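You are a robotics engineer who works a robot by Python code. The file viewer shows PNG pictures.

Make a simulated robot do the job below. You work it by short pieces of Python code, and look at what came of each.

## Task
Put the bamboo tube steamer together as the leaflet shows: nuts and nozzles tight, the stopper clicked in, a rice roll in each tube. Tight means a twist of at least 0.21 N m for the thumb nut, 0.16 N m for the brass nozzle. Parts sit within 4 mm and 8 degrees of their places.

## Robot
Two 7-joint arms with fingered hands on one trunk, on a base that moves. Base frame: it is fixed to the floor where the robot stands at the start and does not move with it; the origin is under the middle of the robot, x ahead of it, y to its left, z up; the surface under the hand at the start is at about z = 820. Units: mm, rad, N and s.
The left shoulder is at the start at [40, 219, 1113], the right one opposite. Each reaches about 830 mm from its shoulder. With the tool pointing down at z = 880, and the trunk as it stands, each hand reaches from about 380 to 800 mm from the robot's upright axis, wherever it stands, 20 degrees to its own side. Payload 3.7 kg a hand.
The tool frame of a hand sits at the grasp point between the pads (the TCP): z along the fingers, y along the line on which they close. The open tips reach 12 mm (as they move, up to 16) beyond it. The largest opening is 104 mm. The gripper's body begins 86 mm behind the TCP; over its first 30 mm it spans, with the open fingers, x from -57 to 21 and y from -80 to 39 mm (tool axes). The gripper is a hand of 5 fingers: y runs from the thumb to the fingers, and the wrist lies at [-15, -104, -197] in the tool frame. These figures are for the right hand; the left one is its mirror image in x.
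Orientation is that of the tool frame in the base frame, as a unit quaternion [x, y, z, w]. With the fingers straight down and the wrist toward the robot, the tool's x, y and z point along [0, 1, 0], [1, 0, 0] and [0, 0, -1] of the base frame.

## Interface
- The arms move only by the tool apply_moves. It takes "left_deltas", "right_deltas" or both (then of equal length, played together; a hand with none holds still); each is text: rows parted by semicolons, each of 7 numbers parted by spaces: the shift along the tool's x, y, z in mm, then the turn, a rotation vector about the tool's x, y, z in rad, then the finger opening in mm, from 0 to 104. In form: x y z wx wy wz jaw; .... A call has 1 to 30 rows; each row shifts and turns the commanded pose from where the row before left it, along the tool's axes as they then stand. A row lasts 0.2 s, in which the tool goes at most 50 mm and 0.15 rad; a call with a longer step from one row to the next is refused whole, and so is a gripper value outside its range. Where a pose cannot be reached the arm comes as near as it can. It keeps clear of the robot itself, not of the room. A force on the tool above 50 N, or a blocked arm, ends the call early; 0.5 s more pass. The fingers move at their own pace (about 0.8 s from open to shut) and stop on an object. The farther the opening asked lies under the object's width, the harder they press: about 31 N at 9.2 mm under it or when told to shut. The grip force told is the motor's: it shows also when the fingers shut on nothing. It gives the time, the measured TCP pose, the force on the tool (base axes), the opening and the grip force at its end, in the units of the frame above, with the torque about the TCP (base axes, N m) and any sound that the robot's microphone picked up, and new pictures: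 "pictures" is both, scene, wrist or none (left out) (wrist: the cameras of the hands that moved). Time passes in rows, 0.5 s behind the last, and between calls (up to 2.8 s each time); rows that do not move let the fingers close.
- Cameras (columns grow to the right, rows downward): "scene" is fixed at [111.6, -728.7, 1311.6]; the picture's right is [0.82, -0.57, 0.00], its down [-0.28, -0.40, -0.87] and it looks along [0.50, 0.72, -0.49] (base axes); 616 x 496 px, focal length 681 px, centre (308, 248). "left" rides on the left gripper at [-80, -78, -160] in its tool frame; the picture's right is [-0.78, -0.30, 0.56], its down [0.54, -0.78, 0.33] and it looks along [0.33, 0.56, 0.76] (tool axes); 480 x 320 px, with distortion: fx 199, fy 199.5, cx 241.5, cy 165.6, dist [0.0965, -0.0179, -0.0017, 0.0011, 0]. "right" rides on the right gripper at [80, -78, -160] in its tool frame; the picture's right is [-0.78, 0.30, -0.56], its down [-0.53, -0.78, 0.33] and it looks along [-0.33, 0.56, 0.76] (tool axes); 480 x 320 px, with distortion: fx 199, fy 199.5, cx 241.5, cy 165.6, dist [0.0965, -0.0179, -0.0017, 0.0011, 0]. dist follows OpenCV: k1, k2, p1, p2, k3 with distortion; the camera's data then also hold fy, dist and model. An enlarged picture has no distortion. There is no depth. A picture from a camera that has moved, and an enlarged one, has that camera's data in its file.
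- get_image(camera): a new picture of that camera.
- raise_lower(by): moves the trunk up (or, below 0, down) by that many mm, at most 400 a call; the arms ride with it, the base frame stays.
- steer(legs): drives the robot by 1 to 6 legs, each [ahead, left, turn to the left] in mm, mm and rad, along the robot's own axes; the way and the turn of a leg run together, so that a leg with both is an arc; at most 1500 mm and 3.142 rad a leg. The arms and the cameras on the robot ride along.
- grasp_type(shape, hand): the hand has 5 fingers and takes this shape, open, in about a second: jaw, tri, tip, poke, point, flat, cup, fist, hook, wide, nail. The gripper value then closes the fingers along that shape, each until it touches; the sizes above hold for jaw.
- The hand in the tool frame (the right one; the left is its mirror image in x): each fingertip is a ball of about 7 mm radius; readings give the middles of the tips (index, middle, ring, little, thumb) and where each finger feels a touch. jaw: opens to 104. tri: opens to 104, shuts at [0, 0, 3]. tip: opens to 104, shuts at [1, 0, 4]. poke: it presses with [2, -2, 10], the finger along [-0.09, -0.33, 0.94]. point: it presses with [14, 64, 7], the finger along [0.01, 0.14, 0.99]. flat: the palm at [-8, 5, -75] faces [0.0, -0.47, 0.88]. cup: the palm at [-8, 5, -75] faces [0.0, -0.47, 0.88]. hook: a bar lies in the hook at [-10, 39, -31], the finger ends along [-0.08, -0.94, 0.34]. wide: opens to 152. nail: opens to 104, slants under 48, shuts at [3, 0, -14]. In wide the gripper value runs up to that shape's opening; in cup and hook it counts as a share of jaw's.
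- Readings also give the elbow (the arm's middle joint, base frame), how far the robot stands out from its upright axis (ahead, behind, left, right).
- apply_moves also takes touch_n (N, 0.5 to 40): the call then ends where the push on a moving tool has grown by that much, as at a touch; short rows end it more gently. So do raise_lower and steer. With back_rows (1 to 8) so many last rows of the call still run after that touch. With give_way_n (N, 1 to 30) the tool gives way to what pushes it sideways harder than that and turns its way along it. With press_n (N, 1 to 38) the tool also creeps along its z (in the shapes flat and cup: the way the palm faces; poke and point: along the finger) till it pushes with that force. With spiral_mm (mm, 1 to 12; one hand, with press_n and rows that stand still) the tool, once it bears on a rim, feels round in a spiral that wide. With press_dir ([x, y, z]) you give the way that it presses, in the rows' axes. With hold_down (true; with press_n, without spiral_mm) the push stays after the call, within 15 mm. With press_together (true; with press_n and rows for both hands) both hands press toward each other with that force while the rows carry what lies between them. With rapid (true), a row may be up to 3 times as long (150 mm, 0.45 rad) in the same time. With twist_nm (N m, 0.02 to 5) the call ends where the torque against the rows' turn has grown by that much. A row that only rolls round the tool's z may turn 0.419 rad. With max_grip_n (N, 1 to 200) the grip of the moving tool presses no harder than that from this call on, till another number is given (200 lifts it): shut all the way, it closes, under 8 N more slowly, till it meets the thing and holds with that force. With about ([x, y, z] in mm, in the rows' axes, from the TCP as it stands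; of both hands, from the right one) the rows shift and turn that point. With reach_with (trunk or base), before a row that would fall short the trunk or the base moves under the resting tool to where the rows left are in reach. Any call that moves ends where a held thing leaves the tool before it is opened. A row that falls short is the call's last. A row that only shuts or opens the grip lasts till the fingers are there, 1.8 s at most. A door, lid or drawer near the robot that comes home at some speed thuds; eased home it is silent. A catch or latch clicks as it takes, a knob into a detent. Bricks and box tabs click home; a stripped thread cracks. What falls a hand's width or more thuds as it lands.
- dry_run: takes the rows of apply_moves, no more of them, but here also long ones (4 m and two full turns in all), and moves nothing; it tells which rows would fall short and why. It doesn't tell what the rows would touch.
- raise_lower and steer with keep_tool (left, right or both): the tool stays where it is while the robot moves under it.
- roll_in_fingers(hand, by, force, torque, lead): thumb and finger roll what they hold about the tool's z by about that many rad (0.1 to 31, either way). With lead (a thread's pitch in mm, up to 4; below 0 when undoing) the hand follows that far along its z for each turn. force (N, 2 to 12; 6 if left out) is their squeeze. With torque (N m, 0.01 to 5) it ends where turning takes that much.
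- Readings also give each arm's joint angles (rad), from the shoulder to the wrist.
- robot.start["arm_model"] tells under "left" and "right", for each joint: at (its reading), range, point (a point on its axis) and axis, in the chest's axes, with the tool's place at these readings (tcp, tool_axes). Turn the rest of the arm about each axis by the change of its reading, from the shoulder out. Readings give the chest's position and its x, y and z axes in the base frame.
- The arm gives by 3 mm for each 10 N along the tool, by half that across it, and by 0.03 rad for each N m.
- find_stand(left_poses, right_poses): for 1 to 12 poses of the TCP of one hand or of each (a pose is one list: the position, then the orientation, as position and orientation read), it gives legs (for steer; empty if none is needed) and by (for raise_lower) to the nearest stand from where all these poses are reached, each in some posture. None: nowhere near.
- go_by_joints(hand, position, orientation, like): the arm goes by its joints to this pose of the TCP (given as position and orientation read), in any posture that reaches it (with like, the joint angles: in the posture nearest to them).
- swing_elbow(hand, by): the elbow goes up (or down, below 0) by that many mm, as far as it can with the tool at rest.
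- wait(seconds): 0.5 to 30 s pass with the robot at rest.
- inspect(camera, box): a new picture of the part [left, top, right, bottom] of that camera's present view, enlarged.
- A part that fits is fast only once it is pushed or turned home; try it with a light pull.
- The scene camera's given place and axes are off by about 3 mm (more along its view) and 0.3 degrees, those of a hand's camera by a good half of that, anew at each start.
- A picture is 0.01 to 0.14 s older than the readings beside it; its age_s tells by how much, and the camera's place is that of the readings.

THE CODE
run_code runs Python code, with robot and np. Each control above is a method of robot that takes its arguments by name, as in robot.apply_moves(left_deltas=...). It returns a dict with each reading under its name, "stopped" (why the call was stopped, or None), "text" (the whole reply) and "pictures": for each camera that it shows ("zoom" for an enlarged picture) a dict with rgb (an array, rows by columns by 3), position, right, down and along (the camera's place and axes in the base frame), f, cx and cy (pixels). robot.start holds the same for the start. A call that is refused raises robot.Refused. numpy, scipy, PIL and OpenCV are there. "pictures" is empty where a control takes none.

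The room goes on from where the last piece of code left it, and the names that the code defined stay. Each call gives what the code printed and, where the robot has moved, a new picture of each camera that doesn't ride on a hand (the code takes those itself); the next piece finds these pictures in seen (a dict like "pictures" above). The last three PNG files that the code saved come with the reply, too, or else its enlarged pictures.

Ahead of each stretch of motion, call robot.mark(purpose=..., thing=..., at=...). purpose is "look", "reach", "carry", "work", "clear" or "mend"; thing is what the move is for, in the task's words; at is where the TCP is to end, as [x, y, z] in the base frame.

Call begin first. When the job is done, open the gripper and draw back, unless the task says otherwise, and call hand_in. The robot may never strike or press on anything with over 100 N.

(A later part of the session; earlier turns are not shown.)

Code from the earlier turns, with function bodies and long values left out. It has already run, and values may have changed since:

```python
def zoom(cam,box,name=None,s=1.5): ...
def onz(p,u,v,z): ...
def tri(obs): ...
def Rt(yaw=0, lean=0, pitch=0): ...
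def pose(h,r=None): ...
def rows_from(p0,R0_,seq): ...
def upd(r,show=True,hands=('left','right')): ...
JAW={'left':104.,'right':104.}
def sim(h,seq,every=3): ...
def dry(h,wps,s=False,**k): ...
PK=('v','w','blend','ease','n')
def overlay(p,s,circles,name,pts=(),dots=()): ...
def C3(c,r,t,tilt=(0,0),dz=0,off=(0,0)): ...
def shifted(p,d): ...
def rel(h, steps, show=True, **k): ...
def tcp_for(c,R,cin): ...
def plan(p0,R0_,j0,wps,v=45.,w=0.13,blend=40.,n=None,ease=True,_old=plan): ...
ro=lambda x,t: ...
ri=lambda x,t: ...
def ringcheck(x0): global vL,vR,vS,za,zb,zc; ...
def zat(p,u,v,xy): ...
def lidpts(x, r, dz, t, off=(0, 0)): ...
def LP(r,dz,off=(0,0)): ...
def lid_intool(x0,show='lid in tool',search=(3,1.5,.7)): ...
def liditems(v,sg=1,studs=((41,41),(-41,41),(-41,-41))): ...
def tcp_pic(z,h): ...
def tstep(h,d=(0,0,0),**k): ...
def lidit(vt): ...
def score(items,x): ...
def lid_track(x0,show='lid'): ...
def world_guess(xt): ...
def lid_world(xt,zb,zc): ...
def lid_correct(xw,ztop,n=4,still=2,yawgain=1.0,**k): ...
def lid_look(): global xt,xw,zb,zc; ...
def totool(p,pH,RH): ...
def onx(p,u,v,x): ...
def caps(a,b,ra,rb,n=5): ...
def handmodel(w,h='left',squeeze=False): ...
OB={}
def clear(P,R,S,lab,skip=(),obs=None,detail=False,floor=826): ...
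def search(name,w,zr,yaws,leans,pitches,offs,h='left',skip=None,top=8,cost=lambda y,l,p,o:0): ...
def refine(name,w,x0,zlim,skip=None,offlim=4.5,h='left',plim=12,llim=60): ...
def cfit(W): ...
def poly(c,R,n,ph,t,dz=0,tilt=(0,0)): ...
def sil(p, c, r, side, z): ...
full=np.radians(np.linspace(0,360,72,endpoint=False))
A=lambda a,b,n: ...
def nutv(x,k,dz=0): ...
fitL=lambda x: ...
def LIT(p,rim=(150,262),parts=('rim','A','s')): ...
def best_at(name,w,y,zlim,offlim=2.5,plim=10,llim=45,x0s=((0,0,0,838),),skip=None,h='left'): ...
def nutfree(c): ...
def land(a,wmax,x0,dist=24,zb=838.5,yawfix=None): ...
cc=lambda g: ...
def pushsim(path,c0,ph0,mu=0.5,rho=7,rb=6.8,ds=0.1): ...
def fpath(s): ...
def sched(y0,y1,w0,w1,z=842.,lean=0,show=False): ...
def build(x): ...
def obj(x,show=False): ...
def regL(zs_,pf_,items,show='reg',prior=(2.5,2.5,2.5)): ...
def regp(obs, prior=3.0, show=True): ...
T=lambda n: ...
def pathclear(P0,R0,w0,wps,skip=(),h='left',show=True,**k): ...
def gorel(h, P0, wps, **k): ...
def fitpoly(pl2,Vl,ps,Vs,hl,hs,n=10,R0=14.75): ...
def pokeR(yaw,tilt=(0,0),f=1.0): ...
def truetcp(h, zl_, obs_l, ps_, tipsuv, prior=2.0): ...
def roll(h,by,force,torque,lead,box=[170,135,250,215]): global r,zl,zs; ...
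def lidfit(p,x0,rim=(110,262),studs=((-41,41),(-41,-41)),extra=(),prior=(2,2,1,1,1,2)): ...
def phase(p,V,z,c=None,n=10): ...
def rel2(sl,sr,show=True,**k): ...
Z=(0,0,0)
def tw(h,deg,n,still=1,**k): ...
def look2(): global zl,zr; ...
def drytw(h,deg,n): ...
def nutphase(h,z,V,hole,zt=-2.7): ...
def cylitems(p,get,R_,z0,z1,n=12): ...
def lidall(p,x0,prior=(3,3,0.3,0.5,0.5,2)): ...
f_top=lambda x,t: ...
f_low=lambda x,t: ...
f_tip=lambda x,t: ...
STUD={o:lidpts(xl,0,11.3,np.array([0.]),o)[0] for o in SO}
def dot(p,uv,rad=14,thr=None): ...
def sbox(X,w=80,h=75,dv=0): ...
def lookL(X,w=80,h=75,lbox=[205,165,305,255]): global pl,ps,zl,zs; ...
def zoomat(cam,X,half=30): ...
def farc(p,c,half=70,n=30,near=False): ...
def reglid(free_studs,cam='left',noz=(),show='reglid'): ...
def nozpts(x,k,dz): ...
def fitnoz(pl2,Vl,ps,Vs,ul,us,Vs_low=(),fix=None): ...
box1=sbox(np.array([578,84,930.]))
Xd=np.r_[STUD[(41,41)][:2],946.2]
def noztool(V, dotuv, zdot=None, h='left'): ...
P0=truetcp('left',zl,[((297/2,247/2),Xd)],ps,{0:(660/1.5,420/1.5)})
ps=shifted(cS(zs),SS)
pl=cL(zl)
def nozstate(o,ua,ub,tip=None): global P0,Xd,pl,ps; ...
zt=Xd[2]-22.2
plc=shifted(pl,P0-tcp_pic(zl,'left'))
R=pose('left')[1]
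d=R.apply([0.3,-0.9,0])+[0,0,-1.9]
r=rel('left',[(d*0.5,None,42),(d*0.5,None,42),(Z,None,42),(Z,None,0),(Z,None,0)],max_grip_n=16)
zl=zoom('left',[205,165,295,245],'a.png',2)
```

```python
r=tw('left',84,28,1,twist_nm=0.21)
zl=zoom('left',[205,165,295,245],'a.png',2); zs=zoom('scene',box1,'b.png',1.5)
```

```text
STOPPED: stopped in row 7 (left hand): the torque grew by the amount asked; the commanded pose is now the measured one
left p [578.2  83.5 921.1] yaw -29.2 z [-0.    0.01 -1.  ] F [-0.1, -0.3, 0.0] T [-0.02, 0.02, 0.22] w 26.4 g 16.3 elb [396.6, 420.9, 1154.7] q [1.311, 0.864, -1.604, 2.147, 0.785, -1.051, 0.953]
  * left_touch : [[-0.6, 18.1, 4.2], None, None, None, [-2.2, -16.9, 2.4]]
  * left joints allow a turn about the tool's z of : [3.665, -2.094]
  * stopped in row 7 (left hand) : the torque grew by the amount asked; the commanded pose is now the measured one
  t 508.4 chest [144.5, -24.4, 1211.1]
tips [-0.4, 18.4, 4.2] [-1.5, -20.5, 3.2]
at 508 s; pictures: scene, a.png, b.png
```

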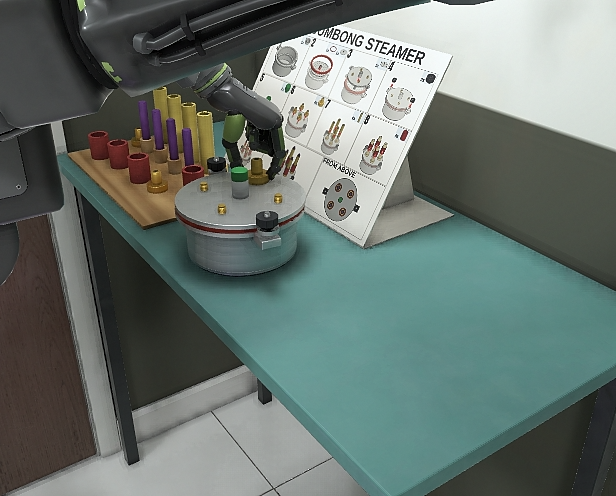

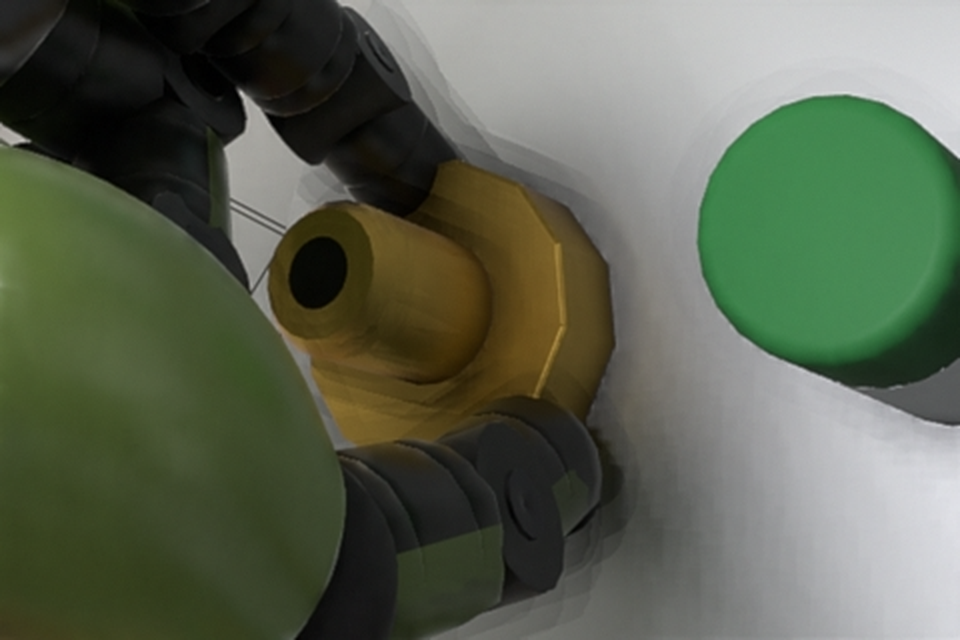

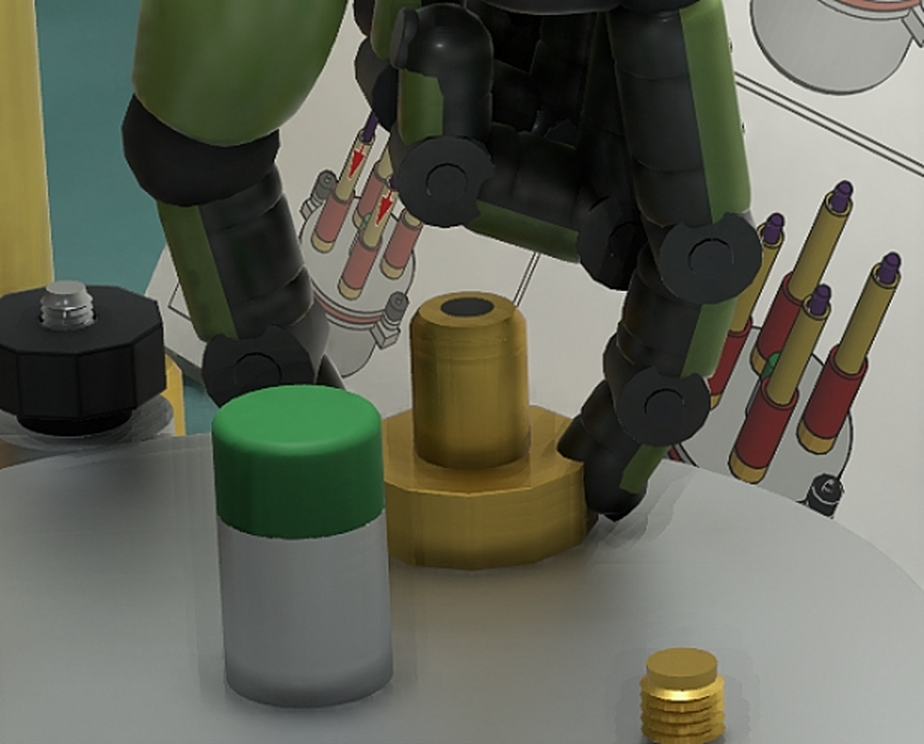

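```python
HNOZ=35.0
print(OB)
for nm in ('N2','N3','N4'):
    sk=tuple(k for k in OB if k.startswith(nm) or k==nm.lower()); print(nm,sk)
    S,lab=handmodel(43,'left'); c=np.array(OB[nm][:2]); row=[]
    for y in range(-180,100,10):
        R_=Rt(y); P=np.r_[c,838.0]+R_.apply([0.8,0,0]); cl=clear(P,R_,S,lab,sk,detail=True); cl=[t for t in cl if t[0]!='floor']
        if cl[0][2]>-3: print('  ',y,cl[:3])
```

```text
{'T1': (618.4, 330.5, 13.15, 937), 'T2': (618.4, 394.3, 13.15, 937), 'T3': (618.4, 458.1, 13.15, 937), 'T4': (618.4, 521.9, 13.15, 937), 'R1': (568.2, 300.6, 7.6, 926.6), 'H1': (568.3, 300.6, 13.05, 853), 'R2': (568.2, 364.5, 7.6, 926.6), 'H2': (568.3, 364.5, 13.05, 853), 'R3': (568.2, 428.4, 7.6, 926.6), 'H3': (568.3, 428.4, 13.05, 853), 'R4': (568.2, 492.2, 7.6, 926.6), 'H4': (568.3, 492.2, 13.05, 853), 'S1': (np.float64(554.349362485116), np.float64(256.3721766063174), 19, 872), 'S2': (np.float64(501.26705538721995), np.float64(365.3592465457675), 18.5, 872), 'S3': (np.float64(497.2822166189252), np.float64(449.8371216200913), 18.5, 872), 'S4': (np.float64(482.5855005176786), np.float64(515.3980535001808), 18.5, 872), 'N2': (np.float64(509.3861553565169), np.float64(309.97963140180315), 8, 861.3), 'N2f': (np.float64(509.3861553565169), np.float64(309.97963140180315), 18.7, 837), 'N3': (np.float64(617.7311162397084), np.float64(270.5846128209198), 8, 861.3), 'N3f': (np.float64(617.7311162397084), np.float64(270.5846128209198), 18.7, 837), 'N4': (np.float64(571.9637275937611), np.float64(536.4814925738411), 8, 861.3), 'N4f': (np.float64(571.9637275937611), np.float64(536.4814925738411), 18.7, 837), 'W': (606.3, 232, 16, 836.5), 'pot': (531.25, 50.76, 93, 906.8), 'earA': (547.8, 154.2, 15, 928), 'STP': (531.2, 50.8, 11.9, 946.3), 'earB': (512.6, -52.2, 15, 928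)}
N2 ('N2', 'N2f')
   -180 [('H1', 'thumb', 2.4), ('R1', 'thumb', 4.6), ('S1', 'little', 20.2)]
   -170 [('H1', 'thumb', 5.7), ('R1', 'palm', 8.5), ('S1', 'little', 15.2)]
   -160 [('R1', 'palm', 6.7), ('H1', 'thumb', 10.6), ('S1', 'little', 11.6)]
   -150 [('R1', 'palm', 4.6), ('S1', 'little', 9.6), ('T1', 'wrist', 13.9)]
   -140 [('R1', 'palm', 1.5), ('S1', 'little', 6.8), ('T1', 'wrist', 17.2)]
   -130 [('R1', 'palm', -0.5), ('S1', 'little', 3.1), ('S2', 'thumb', 11.3)]
   -120 [('R1', 'palm', -1.5), ('S1', 'little', 1.9), ('S2', 'thumb', 5.1)]
   -110 [('R1', 'palm', -2.2), ('S2', 'thumb', -1.0), ('S1', 'little', 2.6)]
   -60 [('S2', 'thumb', -2.8), ('R1', 'palm', -2.5), ('S1', 'index', 2.7)]
   -50 [('S1', 'index', 0.5), ('S2', 'thumb', 3.1), ('R1', 'ring', 3.2)]
   -40 [('S1', 'index', 1.3), ('R1', 'ring', 6.6), ('H1', 'middle', 9.3)]
   -30 [('S1', 'index', 4.9), ('H1', 'index', 6.6), ('R1', 'middle', 8.9)]
   -20 [('H1', 'index', 2.1), ('R1', 'index', 4.8), ('S2', 'little', 7.0)]
   -10 [('H1', 'index', 0.1), ('R1', 'index', 1.6), ('S2', 'little', 5.2)]
   0 [('H1', 'index', 1.1), ('R1', 'index', 2.3), ('S2', 'little', 3.2)]
   10 [('S2', 'little', 1.1), ('H1', 'index', 4.9), ('R1', 'index', 6.6)]
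   20 [('S2', 'ring', 0.7), ('H1', 'index', 10.4), ('R1', 'index', 12.3)]
N3 ('N3', 'N3f')
   -150 [('S1', 'index', -0.9), ('leaflet', 'wrist', 1.9), ('W', 'index', 4.1)]
   -140 [('W', 'index', -1.2), ('S1', 'index', 4.6), ('leaflet', 'wrist', 9.1)]
N4 ('N4', 'N4f')
   20 [('T4', 'index', 1.0), ('R4', 'palm', 14.0), ('wall', 'little', 14.7)]
   30 [('T4', 'palm', 5.3), ('R4', 'thumb', 10.3), ('wall', 'little', 14.5)]
   40 [('R4', 'thumb', 5.4), ('T4', 'palm', 8.2), ('H4', 'thumb', 9.9)]
   50 [('R4', 'thumb', 0.4), ('H4', 'thumb', 3.6), ('T4', 'palm', 11.6)]
at 508 s; pictures: none, as the robot has not moved
```

```python
for o in [(41,41)]:
    OB['Z%d%d'%o]=(*STUD[o][:2],8.4,941.8); OB['F%d%d'%o]=(*STUD[o][:2],18.5,919.5)
P0=np.array([578.9,84.8,919.3]); R0=pose('left')[1]
c=np.array(OB['N2'][:2]); Rg=Rt(-28); Pg=np.r_[c,838.0]+Rg.apply([0.8,0,0])
wps=[(P0+[0,0,50],R0,43),(np.array([520,230,975]),Rg,43),(Pg+[0,-3,95],Rg,43),(Pg+[0,0,42],Rg,43)]
seq,m=pathclear(P0,R0,43,wps,v=35,blend=30)
sim('left',seq)
seq,m=pathclear(Pg+[0,0,42],Rg,43,[(Pg,Rg,43)],skip=('N2f',),v=10)
```

```text
[578.9  84.8 932.3] yaw -29 43 [('F4141', 'index', 7.0), ('Z4141', 'middle', 13.2), ('pot', 'thumb', 14.9)]
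[577.3  88.7 957.6] yaw -29 43 [('Z4141', 'index', 14.4), ('F4141', 'index', 28.4), ('earA', 'thumb', 37.1)]
[566.8 114.7 970.5] yaw -29 43 [('Z4141', 'index', 21.4), ('earA', 'thumb', 33.3), ('F4141', 'index', 40.6)]
[554.6 144.8 971.7] yaw -29 43 [('earA', 'thumb', 33.3), ('Z4141', 'index', 39.7), ('F4141', 'index', 49.4)]
[542.4 174.8 972.8] yaw -28 43 [('earA', 'index', 34.9), ('pot', 'index', 59.8), ('Z4141', 'index', 67.3)]
[530.2 204.9 974. ] yaw -28 43 [('earA', 'index', 41.4), ('pot', 'index', 73.9), ('Z4141', 'index', 96.0)]
[520.5 235.4 969.6] yaw -28 43 [('earA', 'index', 58.1), ('R1', 'index', 77.3), ('S1', 'index', 88.7)]
[515.4 264.5 956.3] yaw -28 43 [('R1', 'index', 48.8), ('S1', 'index', 74.0), ('earA', 'index', 77.9)]
[511.8 292.2 939.8] yaw -28 43 [('R1', 'index', 25.0), ('S1', 'index', 58.1), ('R2', 'little', 60.9)]
[509.9 308.2 912.3] yaw -28 43 [('R1', 'index', 11.6), ('R2', 'little', 31.8), ('S1', 'index', 36.9)]
[509.8 310.1 890.8] yaw -28 43 [('R1', 'middle', 8.9), ('R2', 'little', 19.1), ('S1', 'index', 22.8)]
[509.8 310.7 880. ] yaw -28 43 [('R1', 'middle', 9.0), ('R2', 'little', 17.0), ('S1', 'index', 17.3)]
   0 [579.  85. 932.] e0.2 elb [ 397.  422. 1161.] [ 1.34  0.87 -1.59  2.15  0.82 -1.06  0.94]
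   3 [555. 145. 972.] e0.0 elb [ 339.  469. 1188.] [ 1.41  1.12 -1.56  2.29  0.98 -1.04  0.81]
   6 [520. 235. 970.] e0.0 elb [ 232.  506. 1204.] [ 1.4   1.48 -1.58  2.34  1.14 -0.86  0.5 ]
   9 [510. 308. 912.] e0.0 elb [ 187.  510. 1209.] [ 1.29  1.62 -1.69  2.19  1.23 -0.6   0.19]
   11 [510. 311. 880.] e0.0 elb [ 198.  510. 1204.] [ 1.24  1.58 -1.75  2.13  1.13 -0.51  0.24]
[509.8 310.7 876. ] yaw -28 43 [('R1', 'middle', 9.0), ('S1', 'index', 15.2), ('R2', 'little', 16.4)]
[509.8 310.7 868. ] yaw -28 43 [('R1', 'middle', 9.0), ('S1', 'index', 11.8), ('N2', 'index', 14.5)]
[509.8 310.7 858. ] yaw -28 43 [('R1', 'middle', 8.9), ('S1', 'index', 9.5), ('H1', 'index', 11.1)]
[509.8 310.7 848. ] yaw -28 43 [('H1', 'index', 6.5), ('S1', 'index', 7.2), ('R1', 'middle', 8.9)]
[509.8 310.7 841.3] yaw -28 43 [('N2', 'middle', 3.2), ('H1', 'index', 5.5), ('S1', 'index', 5.8)]
[509.8 310.7 838. ] yaw -28 43 [('N2', 'middle', 0.2), ('floor', 'thumb', 3.2), ('H1', 'index', 5.3)]
at 508 s; pictures: none, as the robot has not moved
```

```python
robot.mark(purpose='reach',thing='brass nozzle',at=Pg.round(1).tolist())
def moveo(h,P0,wps,pre=None,post=(),**k):
    # like gorel, with rows that only open (pre) ahead and extra rows (post) behind
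    pk={a:k.pop(a) for a in PK if a in k}; R0=pose(h)[1]; P0=np.array(P0,float)
    j0=JAW[h] if pre is None else pre
    seq=([] if pre is None else [(P0,R0,pre)])+plan(P0,R0,j0,wps,**pk)
    for j in post: seq.append((seq[-1][0],seq[-1][1],j))
    r=robot.apply_moves(**{h+'_deltas':rows_from(P0,R0,seq)},**k); JAW[h]=seq[-1][2]
    return upd(r,True,(h,))
r=moveo('left',P0,wps,pre=43,v=35,blend=30)
lookL(np.r_[c,850],lbox=[215,150,335,250])
```

```text
left p [510.7 310.8 880.6] yaw -28.3 z [-0.  0. -1.] F [0.7, 0.3, -0.1] T [0.01, -0.01, -0.01] w 43.8 g 0.1 elb [196.7, 512.8, 1201.5] q [1.155, 1.576, -1.653, 2.14, 1.129, -0.522, 0.243]
  * left joints allow a turn about the tool's z of : [0.0, 0.0]
  t 512.8 chest [143.3, -23.3, 1212.0]
at 513 s; pictures: scene, a.png, b.png
```

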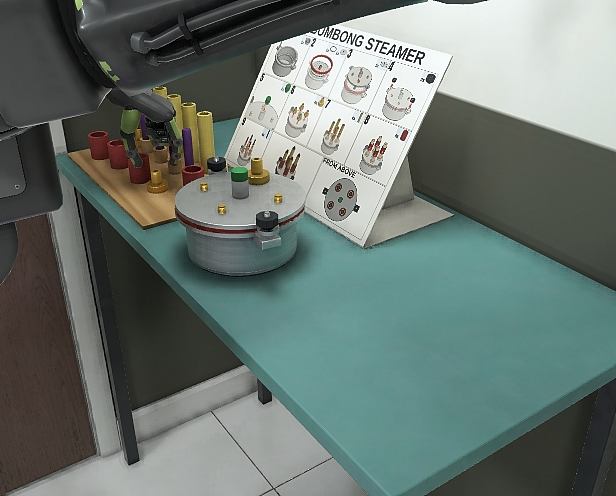

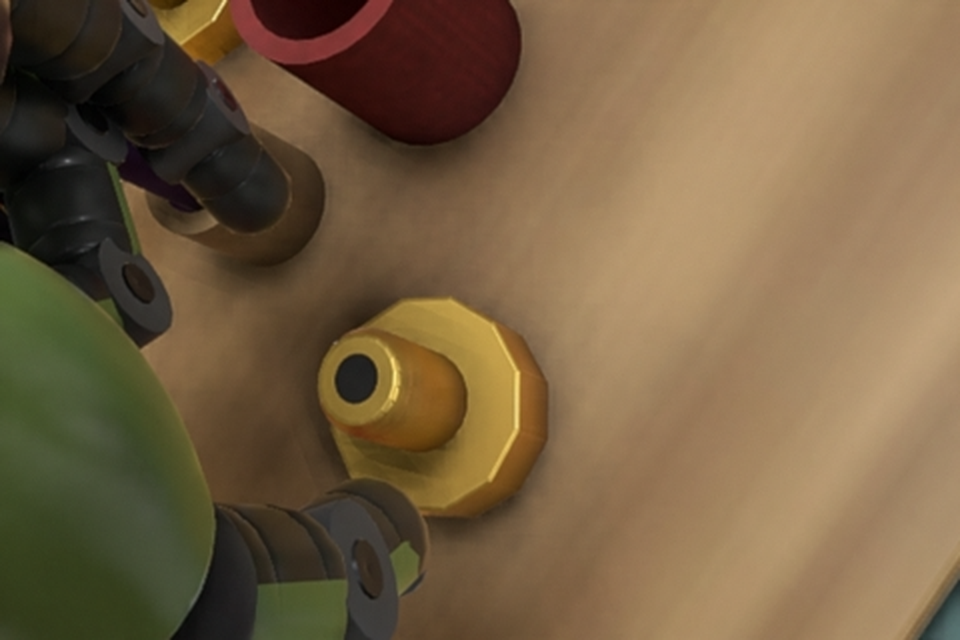

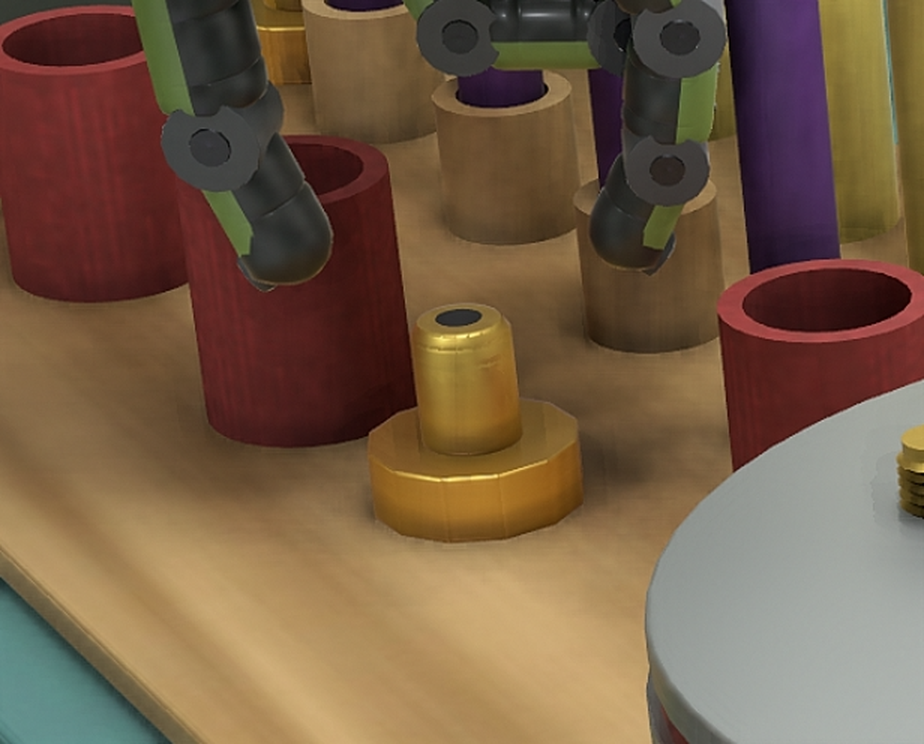

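```python
ul=dot(pl,(356/2,378/2)); us=dot(ps,(458/1.5,317/1.5),rad=10); print(ul*2,us*1.5)
print(onz(ps,*us,861.0), OB['N2'])
Xd=np.r_[c,861.1]
P0=truetcp('left',zl,[(ul,Xd)],ps,{4:(288/1.5,240/1.5),0:(630/1.5,230/1.5)})
plc=shifted(pl,P0-tcp_pic(zl,'left'))
phase(plc,np.array([(403,299),(452,298),(496,324),(519,371),(518,430),(492,481),(445,508)])/2,838.8,c,12)
phase(ps,np.array([(388,471),(443,479),(502,476),(552,461),(579,439)])/1.5,838.8,c,12)
```

```text
[356.28 378.85] [458.52 317.75]
[509.6 310.6 861. ] (np.float64(509.3861553565169), np.float64(309.97963140180315), 8, 861.3)
true tcp [512.31 309.94 879.87] d [ 0.17 -0.7  -1.6 ] res [0.06 0.05 0.1  0.01 0.04 0.01]
centre [509.39 309.76] R 18.3 vertex phase -9.7 [19. 19. 19. 21. 21. 21. 22.]
centre [509.74 310.62] R 18.9 vertex phase -8.8 [16. 20. 22. 23. 24.]
at 513 s; pictures: none, as the robot has not moved
```

```python
Rg=Rt(-25); Pg=np.r_[c,838.3]+Rg.apply([0.4,0,0])
r=moveo('left',P0,[(Pg+[0,0,22],Rg,43),(Pg,Rg,43)],v=9,blend=10,touch_n=3)
lookL(np.r_[c,850])
```

```text
left p [509.2 310.3 839.4] yaw -24.9 z [ 0. -0. -1.] F [-0.5, -0.5, 2.7] T [-0.02, 0.08, -0.03] w 43.8 g 0.1 elb [211.4, 513.8, 1189.8] q [1.065, 1.52, -1.703, 2.094, 0.834, -0.429, 0.525]
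  * left_touch : [None, None, None, None, [-4.8, -32.5, 11.6]]
  * left joints allow a turn about the tool's z of : [0.0, -2.443]
  t 514.9 chest [143.3, -23.3, 1212.0]
at 515 s; pictures: scene, a.png, b.png
```

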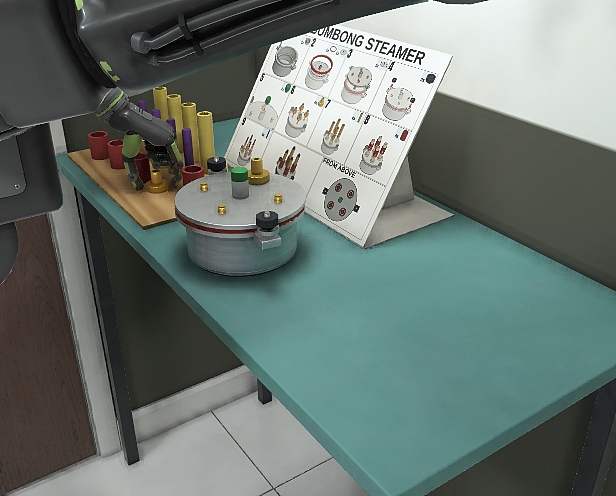

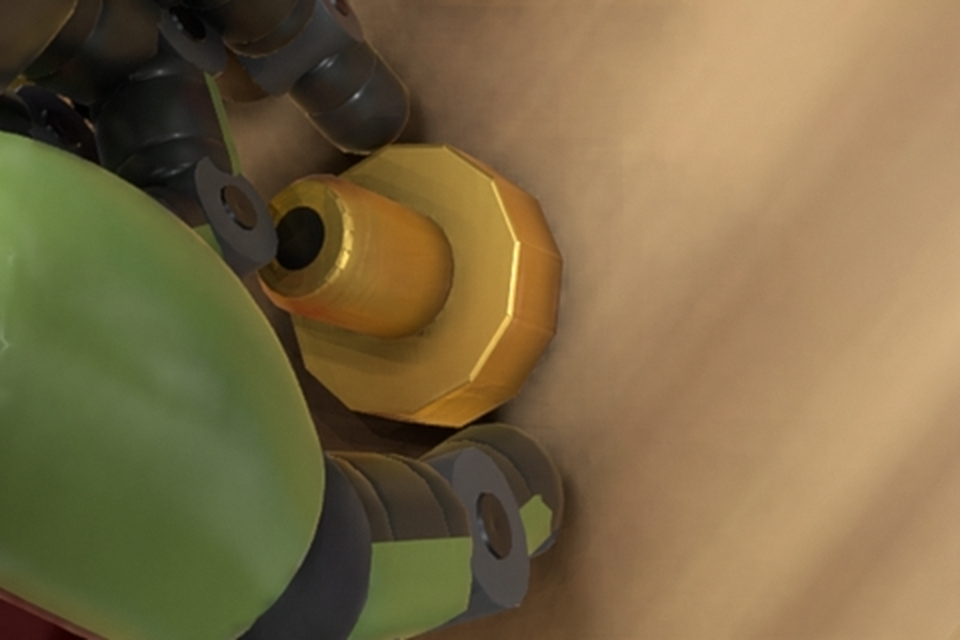

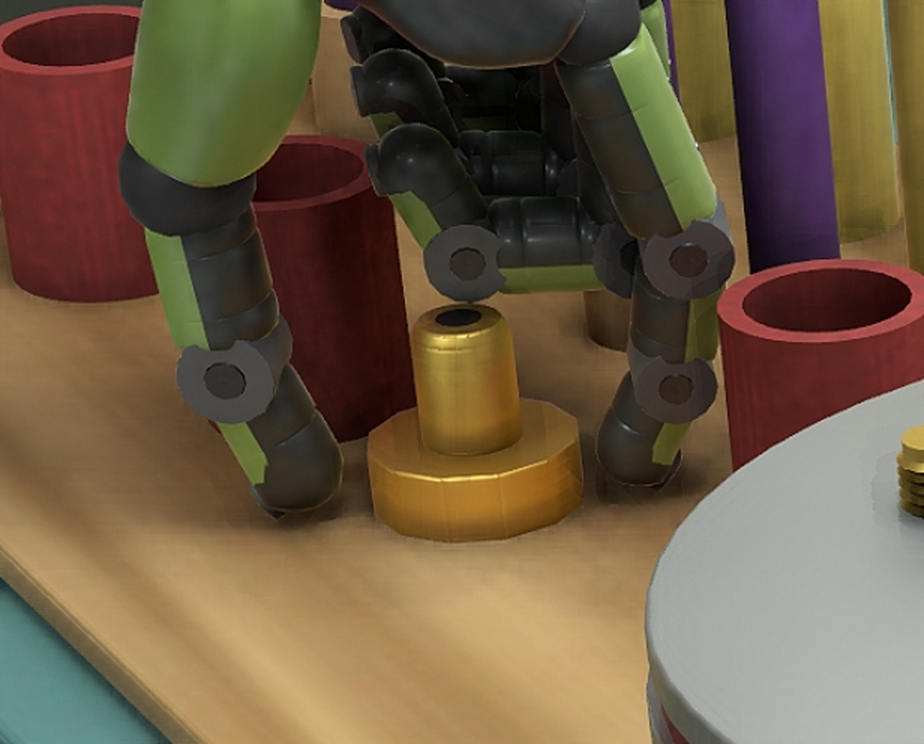

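```python
r=rel('left',[((0,0,0.8),None,43),(Z,None,0),(Z,None,0)],max_grip_n=9)
print(r['left_fingertips'])
lookL(np.r_[c,850])
for k in('N2','N2f'): OB.pop(k)
P0=Pg+[0,0,0.8]; R0=pose('left')[1]
o=(-41,41); Rp=Rt(15); Pp=np.r_[STUD[o][:2],918.1+13+8]
wps=[(P0+[0,0,70],R0,0),(np.array([503,235,962]),Rt(-15),0),(np.array([498,125,962]),Rt(10),0),(Pp+[0,0,0],Rp,0)]
seq,m=pathclear(P0,R0,32,[(a,b,32) for a,b,_ in wps],v=35,blend=30)
sim('left',seq)
```

```text
left p [509.3 310.2 839.8] yaw -24.9 z [ 0. -0. -1.] F [-0.2, 1.3, 2.1] T [0.01, 0.03, 0.01] w 33.1 g 8.3 elb [213.1, 508.7, 1193.3] q [1.065, 1.52, -1.703, 2.094, 0.838, -0.433, 0.524]
  * left_mean force : [-0.22, -0.06, 1.88]
  * left_touch : [[-1.0, 20.2, 5.6], None, None, None, [-3.0, -24.1, 9.0]]
  * right_mean force : [-0.12, -0.16, 0.4]
  * left joints allow a turn about the tool's z of : [0.0, -2.443]
  t 516.0 chest [143.1, -23.5, 1212.0]
[[0.7, 24.6, 3.8], [9.3, -4.0, -47.3], [25.6, -6.7, -55.7], [35.6, -7.7, -61.9], [0.1, -23.6, 2.7]]
[509.6 310.3 852.3] yaw -25 32 [('R1', 'middle', 9.3), ('H1', 'index', 10.7), ('S1', 'index', 12.2)]
[509.6 310.3 878.7] yaw -25 32 [('R1', 'middle', 9.4), ('R2', 'little', 16.8), ('S1', 'index', 20.6)]
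[508.8 301.8 910. ] yaw -24 32 [('R1', 'middle', 12.1), ('R2', 'little', 33.9), ('S1', 'index', 35.4)]
[506.7 277.7 932.1] yaw -21 32 [('R1', 'index', 33.9), ('S1', 'index', 50.6), ('R2', 'little', 63.9)]
[504.4 250.4 950.5] yaw -17 32 [('R1', 'index', 59.3), ('S1', 'index', 69.0), ('earA', 'index', 70.9)]
[502.3 219.5 961.1] yaw -11 32 [('earA', 'index', 51.0), ('pot', 'index', 80.6), ('R1', 'ring', 83.1)]
[500.9 188.1 962. ] yaw -4 32 [('earA', 'index', 32.5), ('pot', 'index', 60.3), ('S1', 'index', 96.9)]
[499.5 157.2 962. ] yaw 3 32 [('earA', 'index', 25.4), ('pot', 'index', 47.0), ('Z4141', 'index', 76.5)]
[498.3 125.7 956.9] yaw 10 32 [('earA', 'index', 26.2), ('pot', 'thumb', 39.3), ('Z4141', 'index', 55.5)]
[497.9 106.7 946.1] yaw 13 32 [('pot', 'thumb', 28.5), ('earA', 'index', 30.8), ('Z4141', 'index', 42.6)]
[497.9  98.2 939.1] yaw 15 32 [('pot', 'thumb', 21.5), ('earA', 'index', 33.7), ('STP', 'index', 35.6)]
   0 [510. 310. 852.] e0.0 elb [ 210.  510. 1196.] [ 1.09  1.53 -1.69  2.1   0.9  -0.45  0.47]
   3 [507. 278. 932.] e0.1 elb [ 198.  511. 1208.] [ 1.22  1.58 -1.57  2.32  0.97 -0.74  0.6 ]
   6 [501. 188. 962.] e3.6 elb [ 302.  486. 1183.] [ 1.33  1.24 -1.56  2.51  0.73 -1.3   1.31]
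   9 [498. 107. 946.] e0.0 elb [ 423.  389. 1143.] [ 1.29  0.73 -1.61  2.46  0.65 -1.83  1.88]
   10 [498.  98. 939.] e0.0 elb [ 430.  377. 1136.] [ 1.27  0.68 -1.62  2.44  0.64 -1.86  1.93]
at 516 s; pictures: scene, a.png, b.png
```

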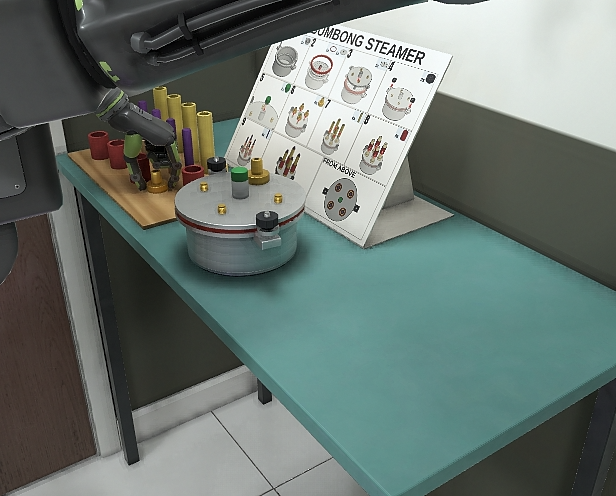

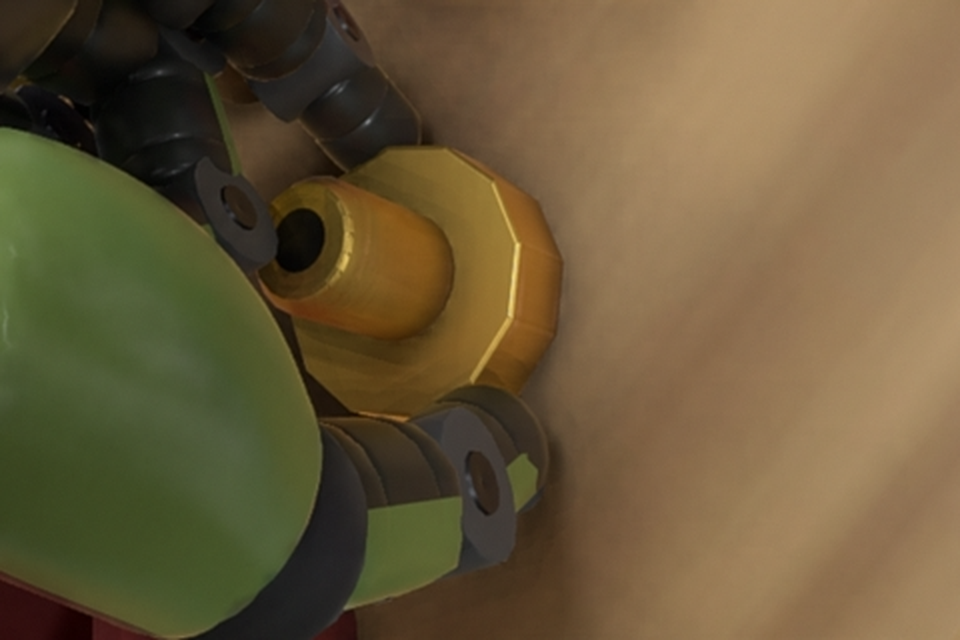

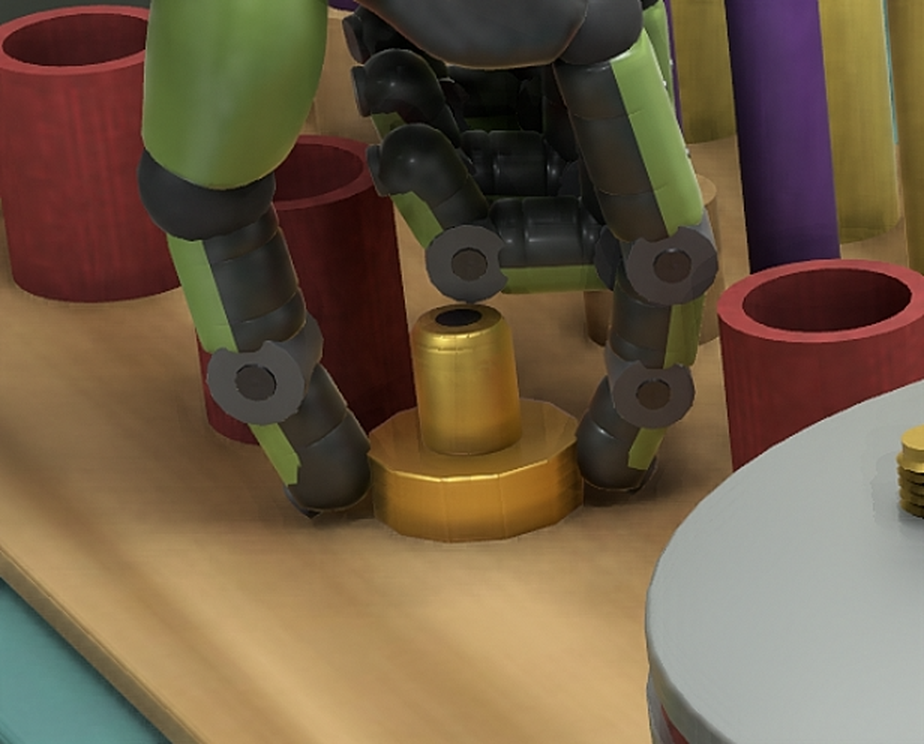

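```python
print([ (j['range']) for j in robot.start['arm_model']['left']['joints']] if 'joints' in robot.start['arm_model']['left'] else robot.start['arm_model']['left'])
Rp=Rt(8); Pp=np.r_[STUD[o][:2],918.1+13+8]
wps=[(P0+[0,0,70],R0,0),(np.array([517,235,958]),Rt(-22),0),(np.array([503,125,958]),Rt(0),0),(Pp,Rp,0)]
seq=plan(P0,R0,0,wps,v=30,blend=30); sim('left',seq,every=2)
res=dry('left',wps,v=30,blend=30)
```

```text
{'at': [-0.09931, 1.49243, 0.86237, 2.04169, 1.57115, -1.70013, 0.41312], 'range': [[-1.15192, 2.96706], [-0.40143, 2.56563], [-2.56563, 2.56563], [0.03491, 2.51327], [-2.86234, 2.86234], [-2.00713, 2.00713], [-3.00197, 3.00197]], 'point': [[38.9, 148.3, 0.9], [38.9, 216.8, 1.1], [38.2, 311.7, -6.1], [50.9, 534.3, -9.2], [117.9, 515.0, 56.5], [246.7, 435.2, 185.7], [279.8, 435.4, 141.8]], 'axis': [[0.0, -1.0, -0.0021], [0.9952, 0.0002, -0.0982], [0.0077, -0.9971, 0.0758], [0.6919, -0.0494, -0.7203], [-0.6468, 0.4007, -0.6489], [-0.3209, -0.9149, -0.245], [-0.6026, -0.0023, 0.798]], 'slides': [False, False, False, False, False, False, False], 'tcp': [351.3, 420.8, -11.5], 'tool_axes': [[0.0006, 1.0, 0.0034], [1.0, -0.0006, 0.001], [0.001, 0.0034, -1.0]]}
   0 [510. 310. 851.] e0.0 elb [ 210.  509. 1196.] [ 1.08  1.53 -1.69  2.1   0.9  -0.45  0.47]
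   2 [510. 306. 902.] e0.0 elb [ 192.  511. 1208.] [ 1.17  1.6  -1.62  2.19  1.08 -0.58  0.36]
   4 [514. 263. 940.] e0.0 elb [ 212.  510. 1204.] [ 1.24  1.54 -1.55  2.32  1.01 -0.78  0.57]
   6 [514. 209. 958.] e0.1 elb [ 263.  500. 1190.] [ 1.27  1.37 -1.51  2.43  0.84 -1.04  0.95]
   8 [506. 151. 958.] e0.1 elb [ 343.  463. 1163.] [ 1.26  1.08 -1.51  2.51  0.68 -1.42  1.39]
   10 [499. 106. 944.] e0.0 elb [ 406.  404. 1131.] [ 1.22  0.79 -1.54  2.48  0.6  -1.74  1.7 ]
   11 [498.  98. 939.] e0.0 elb [ 415.  391. 1123.] [ 1.2   0.73 -1.55  2.46  0.59 -1.79  1.76]
12 rows: every row is in reach
at 516 s; pictures: scene
```

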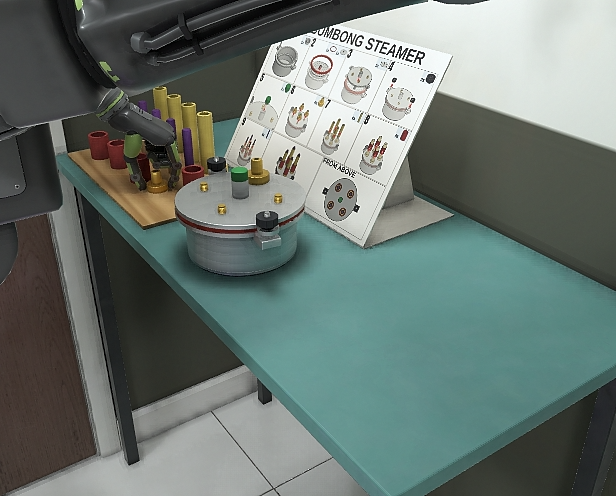

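```python
robot.mark(purpose='carry',thing='brass nozzle',at=[*STUD[o][:2].round(1).tolist(),925])
wps=[(P0+[0,0,66],R0,0),(np.array([515,235,950]),Rt(-22),0),(np.array([504,125,950]),Rt(0),0),(Pp,Rp,0)]
seq=[(P0+[0,0,2],R0,0),(P0+[0,0,7],R0,0)]+plan(P0+[0,0,7],R0,0,wps,v=28,blend=30)
r=robot.apply_moves(left_deltas=rows_from(P0,R0,seq)); upd(r,hands=('left',)); print(r['left_fingertips'])
lookL(np.r_[STUD[o][:2],930])
```

```text
left p [497.1  98.7 941. ] yaw 7.6 z [ 0. -0. -1.] F [0.1, 0.2, -1.6] T [0.01, -0.02, -0.01] w 33.3 g 8.9 elb [417.0, 393.7, 1137.6] q [1.251, 0.737, -1.607, 2.475, 0.597, -1.773, 1.798]
  * left_touch : [[-0.3, 17.5, 3.0], None, None, None, [-0.9, -16.9, 3.5]]
  * left joints allow a turn about the tool's z of : [4.712, -1.047]
  t 519.9 chest [144.4, -24.4, 1214.6]
[[-1.2, 21.9, 3.6], [8.6, -2.1, -58.1], [25.2, -4.8, -66.1], [37.2, -4.9, -70.5], [0.0, -22.5, 3.1]]
at 520 s; pictures: scene, a.png, b.png
```

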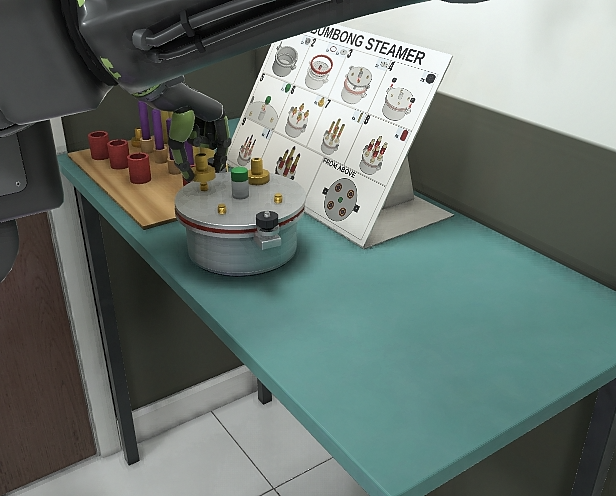

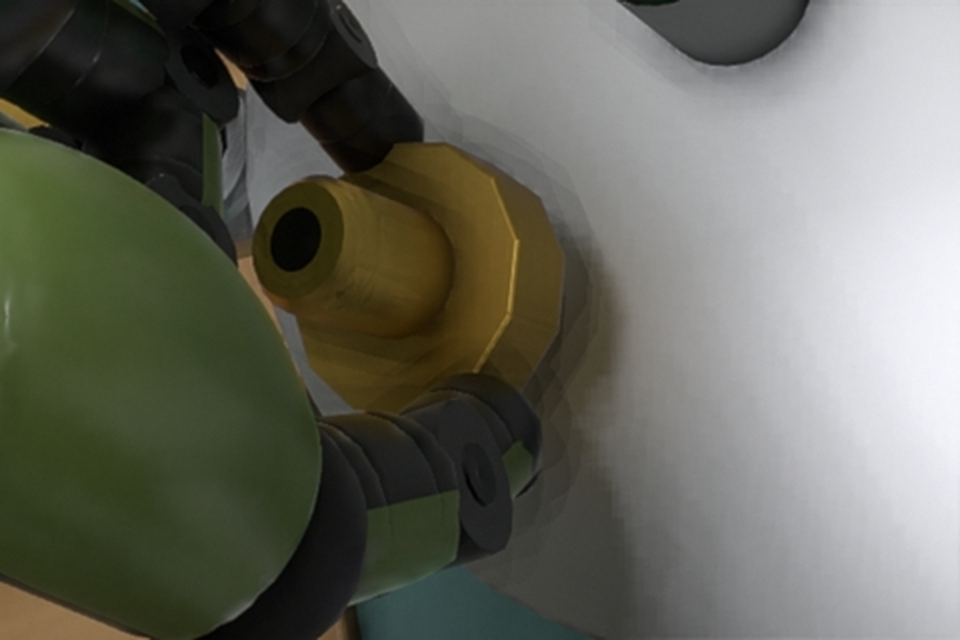

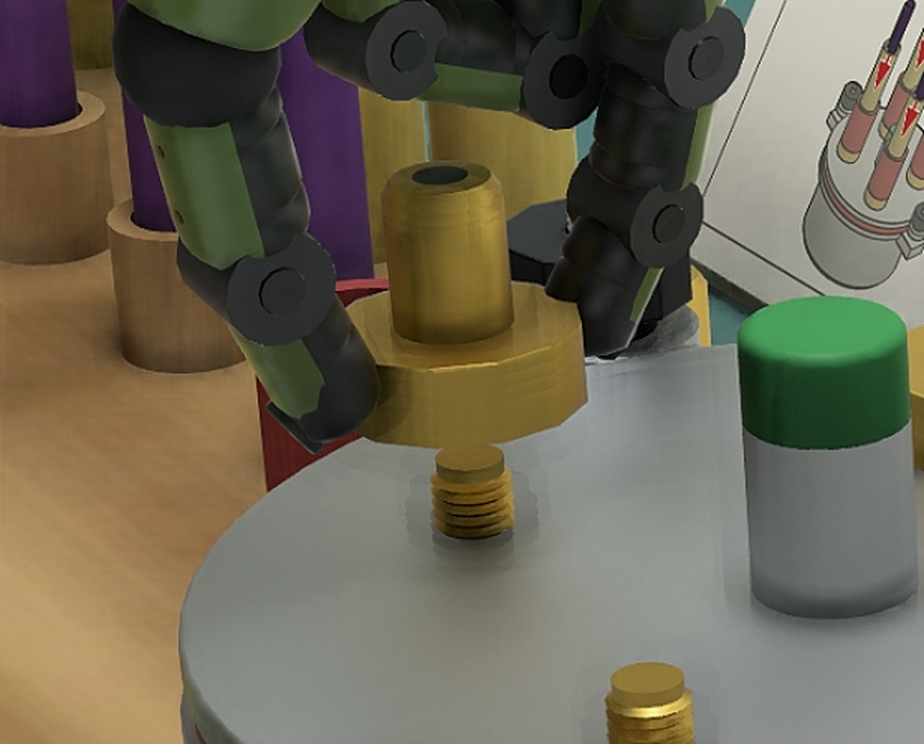

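```python
def hover(o,ua,ub,free,noz=()):
    global d_,Xn
    ul=dot(pl,(ua[0]/2,ua[1]/2)); us=dot(ps,(ub[0]/1.5,ub[1]/1.5),rad=10); print(ul*2,us*1.5)
    d_,pics=reglid(free,noz=noz,show=None)
    Xn,e=tri([(shifted(pl,d_),*ul),(ps,*us)]); print('dot',Xn,e,'stud',STUD[o],'corr',(STUD[o]-Xn)[:2].round(2),'gap',round(Xn[2]-35-918.1,1))
    P=tcp_pic(zl,'left')+d_; print('tcp',P,'dot in tool',pose('left')[1].inv().apply(Xn-P))
    return Xn
hover(o,(296,239),(440,175),[(-41,-41),(41,-41)],noz=[(41,41)])
overlay(ps,1.5,[],'b.png',pts=[STUD[o],STUD[(-41,-41)],Xn,Xn-[0,0,22.2]],dots=[C3(Xn,18.3,full,(0,0),-22.2),C3(Xn,18.3,full,(0,0),-35)])
```

```text
[295.7  239.56] [440.02 175.58]
dot [497.19  99.19 961.15] [0.21 0.21] stud [497.87  98.19 918.  ] corr [ 0.68 -1.  ] gap 8.1
tcp [496.4   98.75 939.19] dot in tool [  0.27   0.83 -21.96]
at 520 s; pictures: b.png
```

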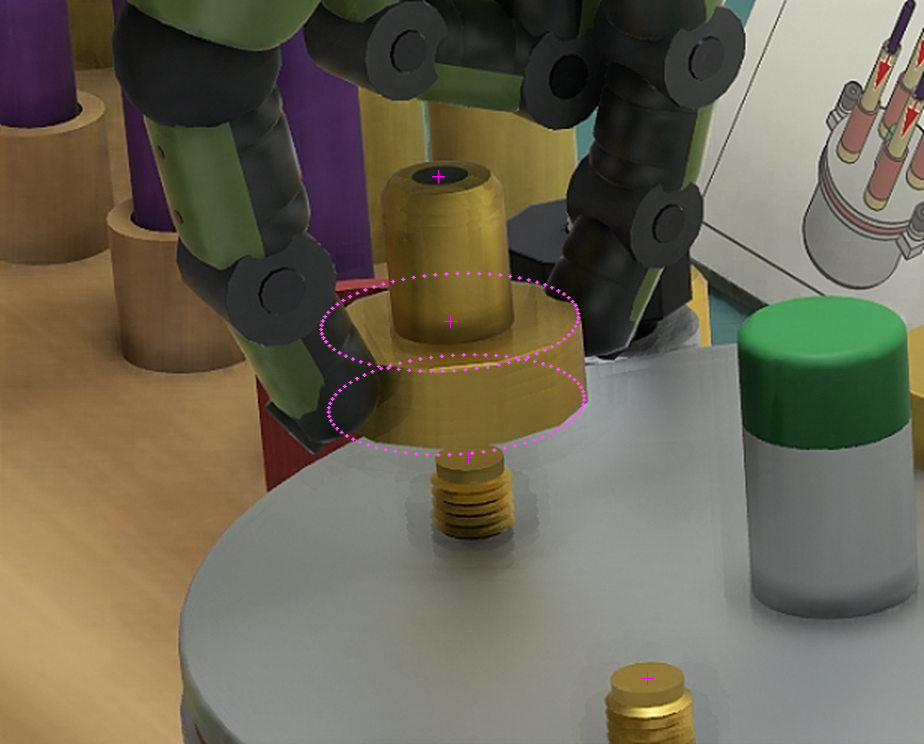

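```python
r=rel('left',[((0.3,-0.5,-3),),((0.2,-0.3,-3),),((0,0,-2),)]+[((0,0,-1.2),)]*7,touch_n=2.2)
lookL(np.r_[STUD[o][:2],930])
box1=sbox(np.r_[STUD[o][:2],930])
```

```text
STOPPED: stopped in row 10 (left hand): the force on the tool changed by as much as was asked; the commanded pose now lies on the row's line, as far along as the tool got
left p [496.9  99.  925.5] yaw 7.6 z [ 0. -0. -1.] F [1.5, 0.6, -2.0] T [0.0, -0.01, -0.01] w 32.8 g 9.4 elb [415.7, 392.7, 1128.3] q [1.218, 0.735, -1.635, 2.456, 0.543, -1.754, 1.798]
  * left_touch : [[-1.5, 18.8, 3.8], None, None, None, [0.0, -16.8, 2.3]]
  * left joints allow a turn about the tool's z of : [4.712, -1.047]
  * stopped in row 10 (left hand) : the force on the tool changed by as much as was asked; the commanded pose now lies on the row's line, as far along as the tool got
  t 522.4 chest [144.8, -24.2, 1214.6]
at 522 s; pictures: scene, a.png, b.png
```

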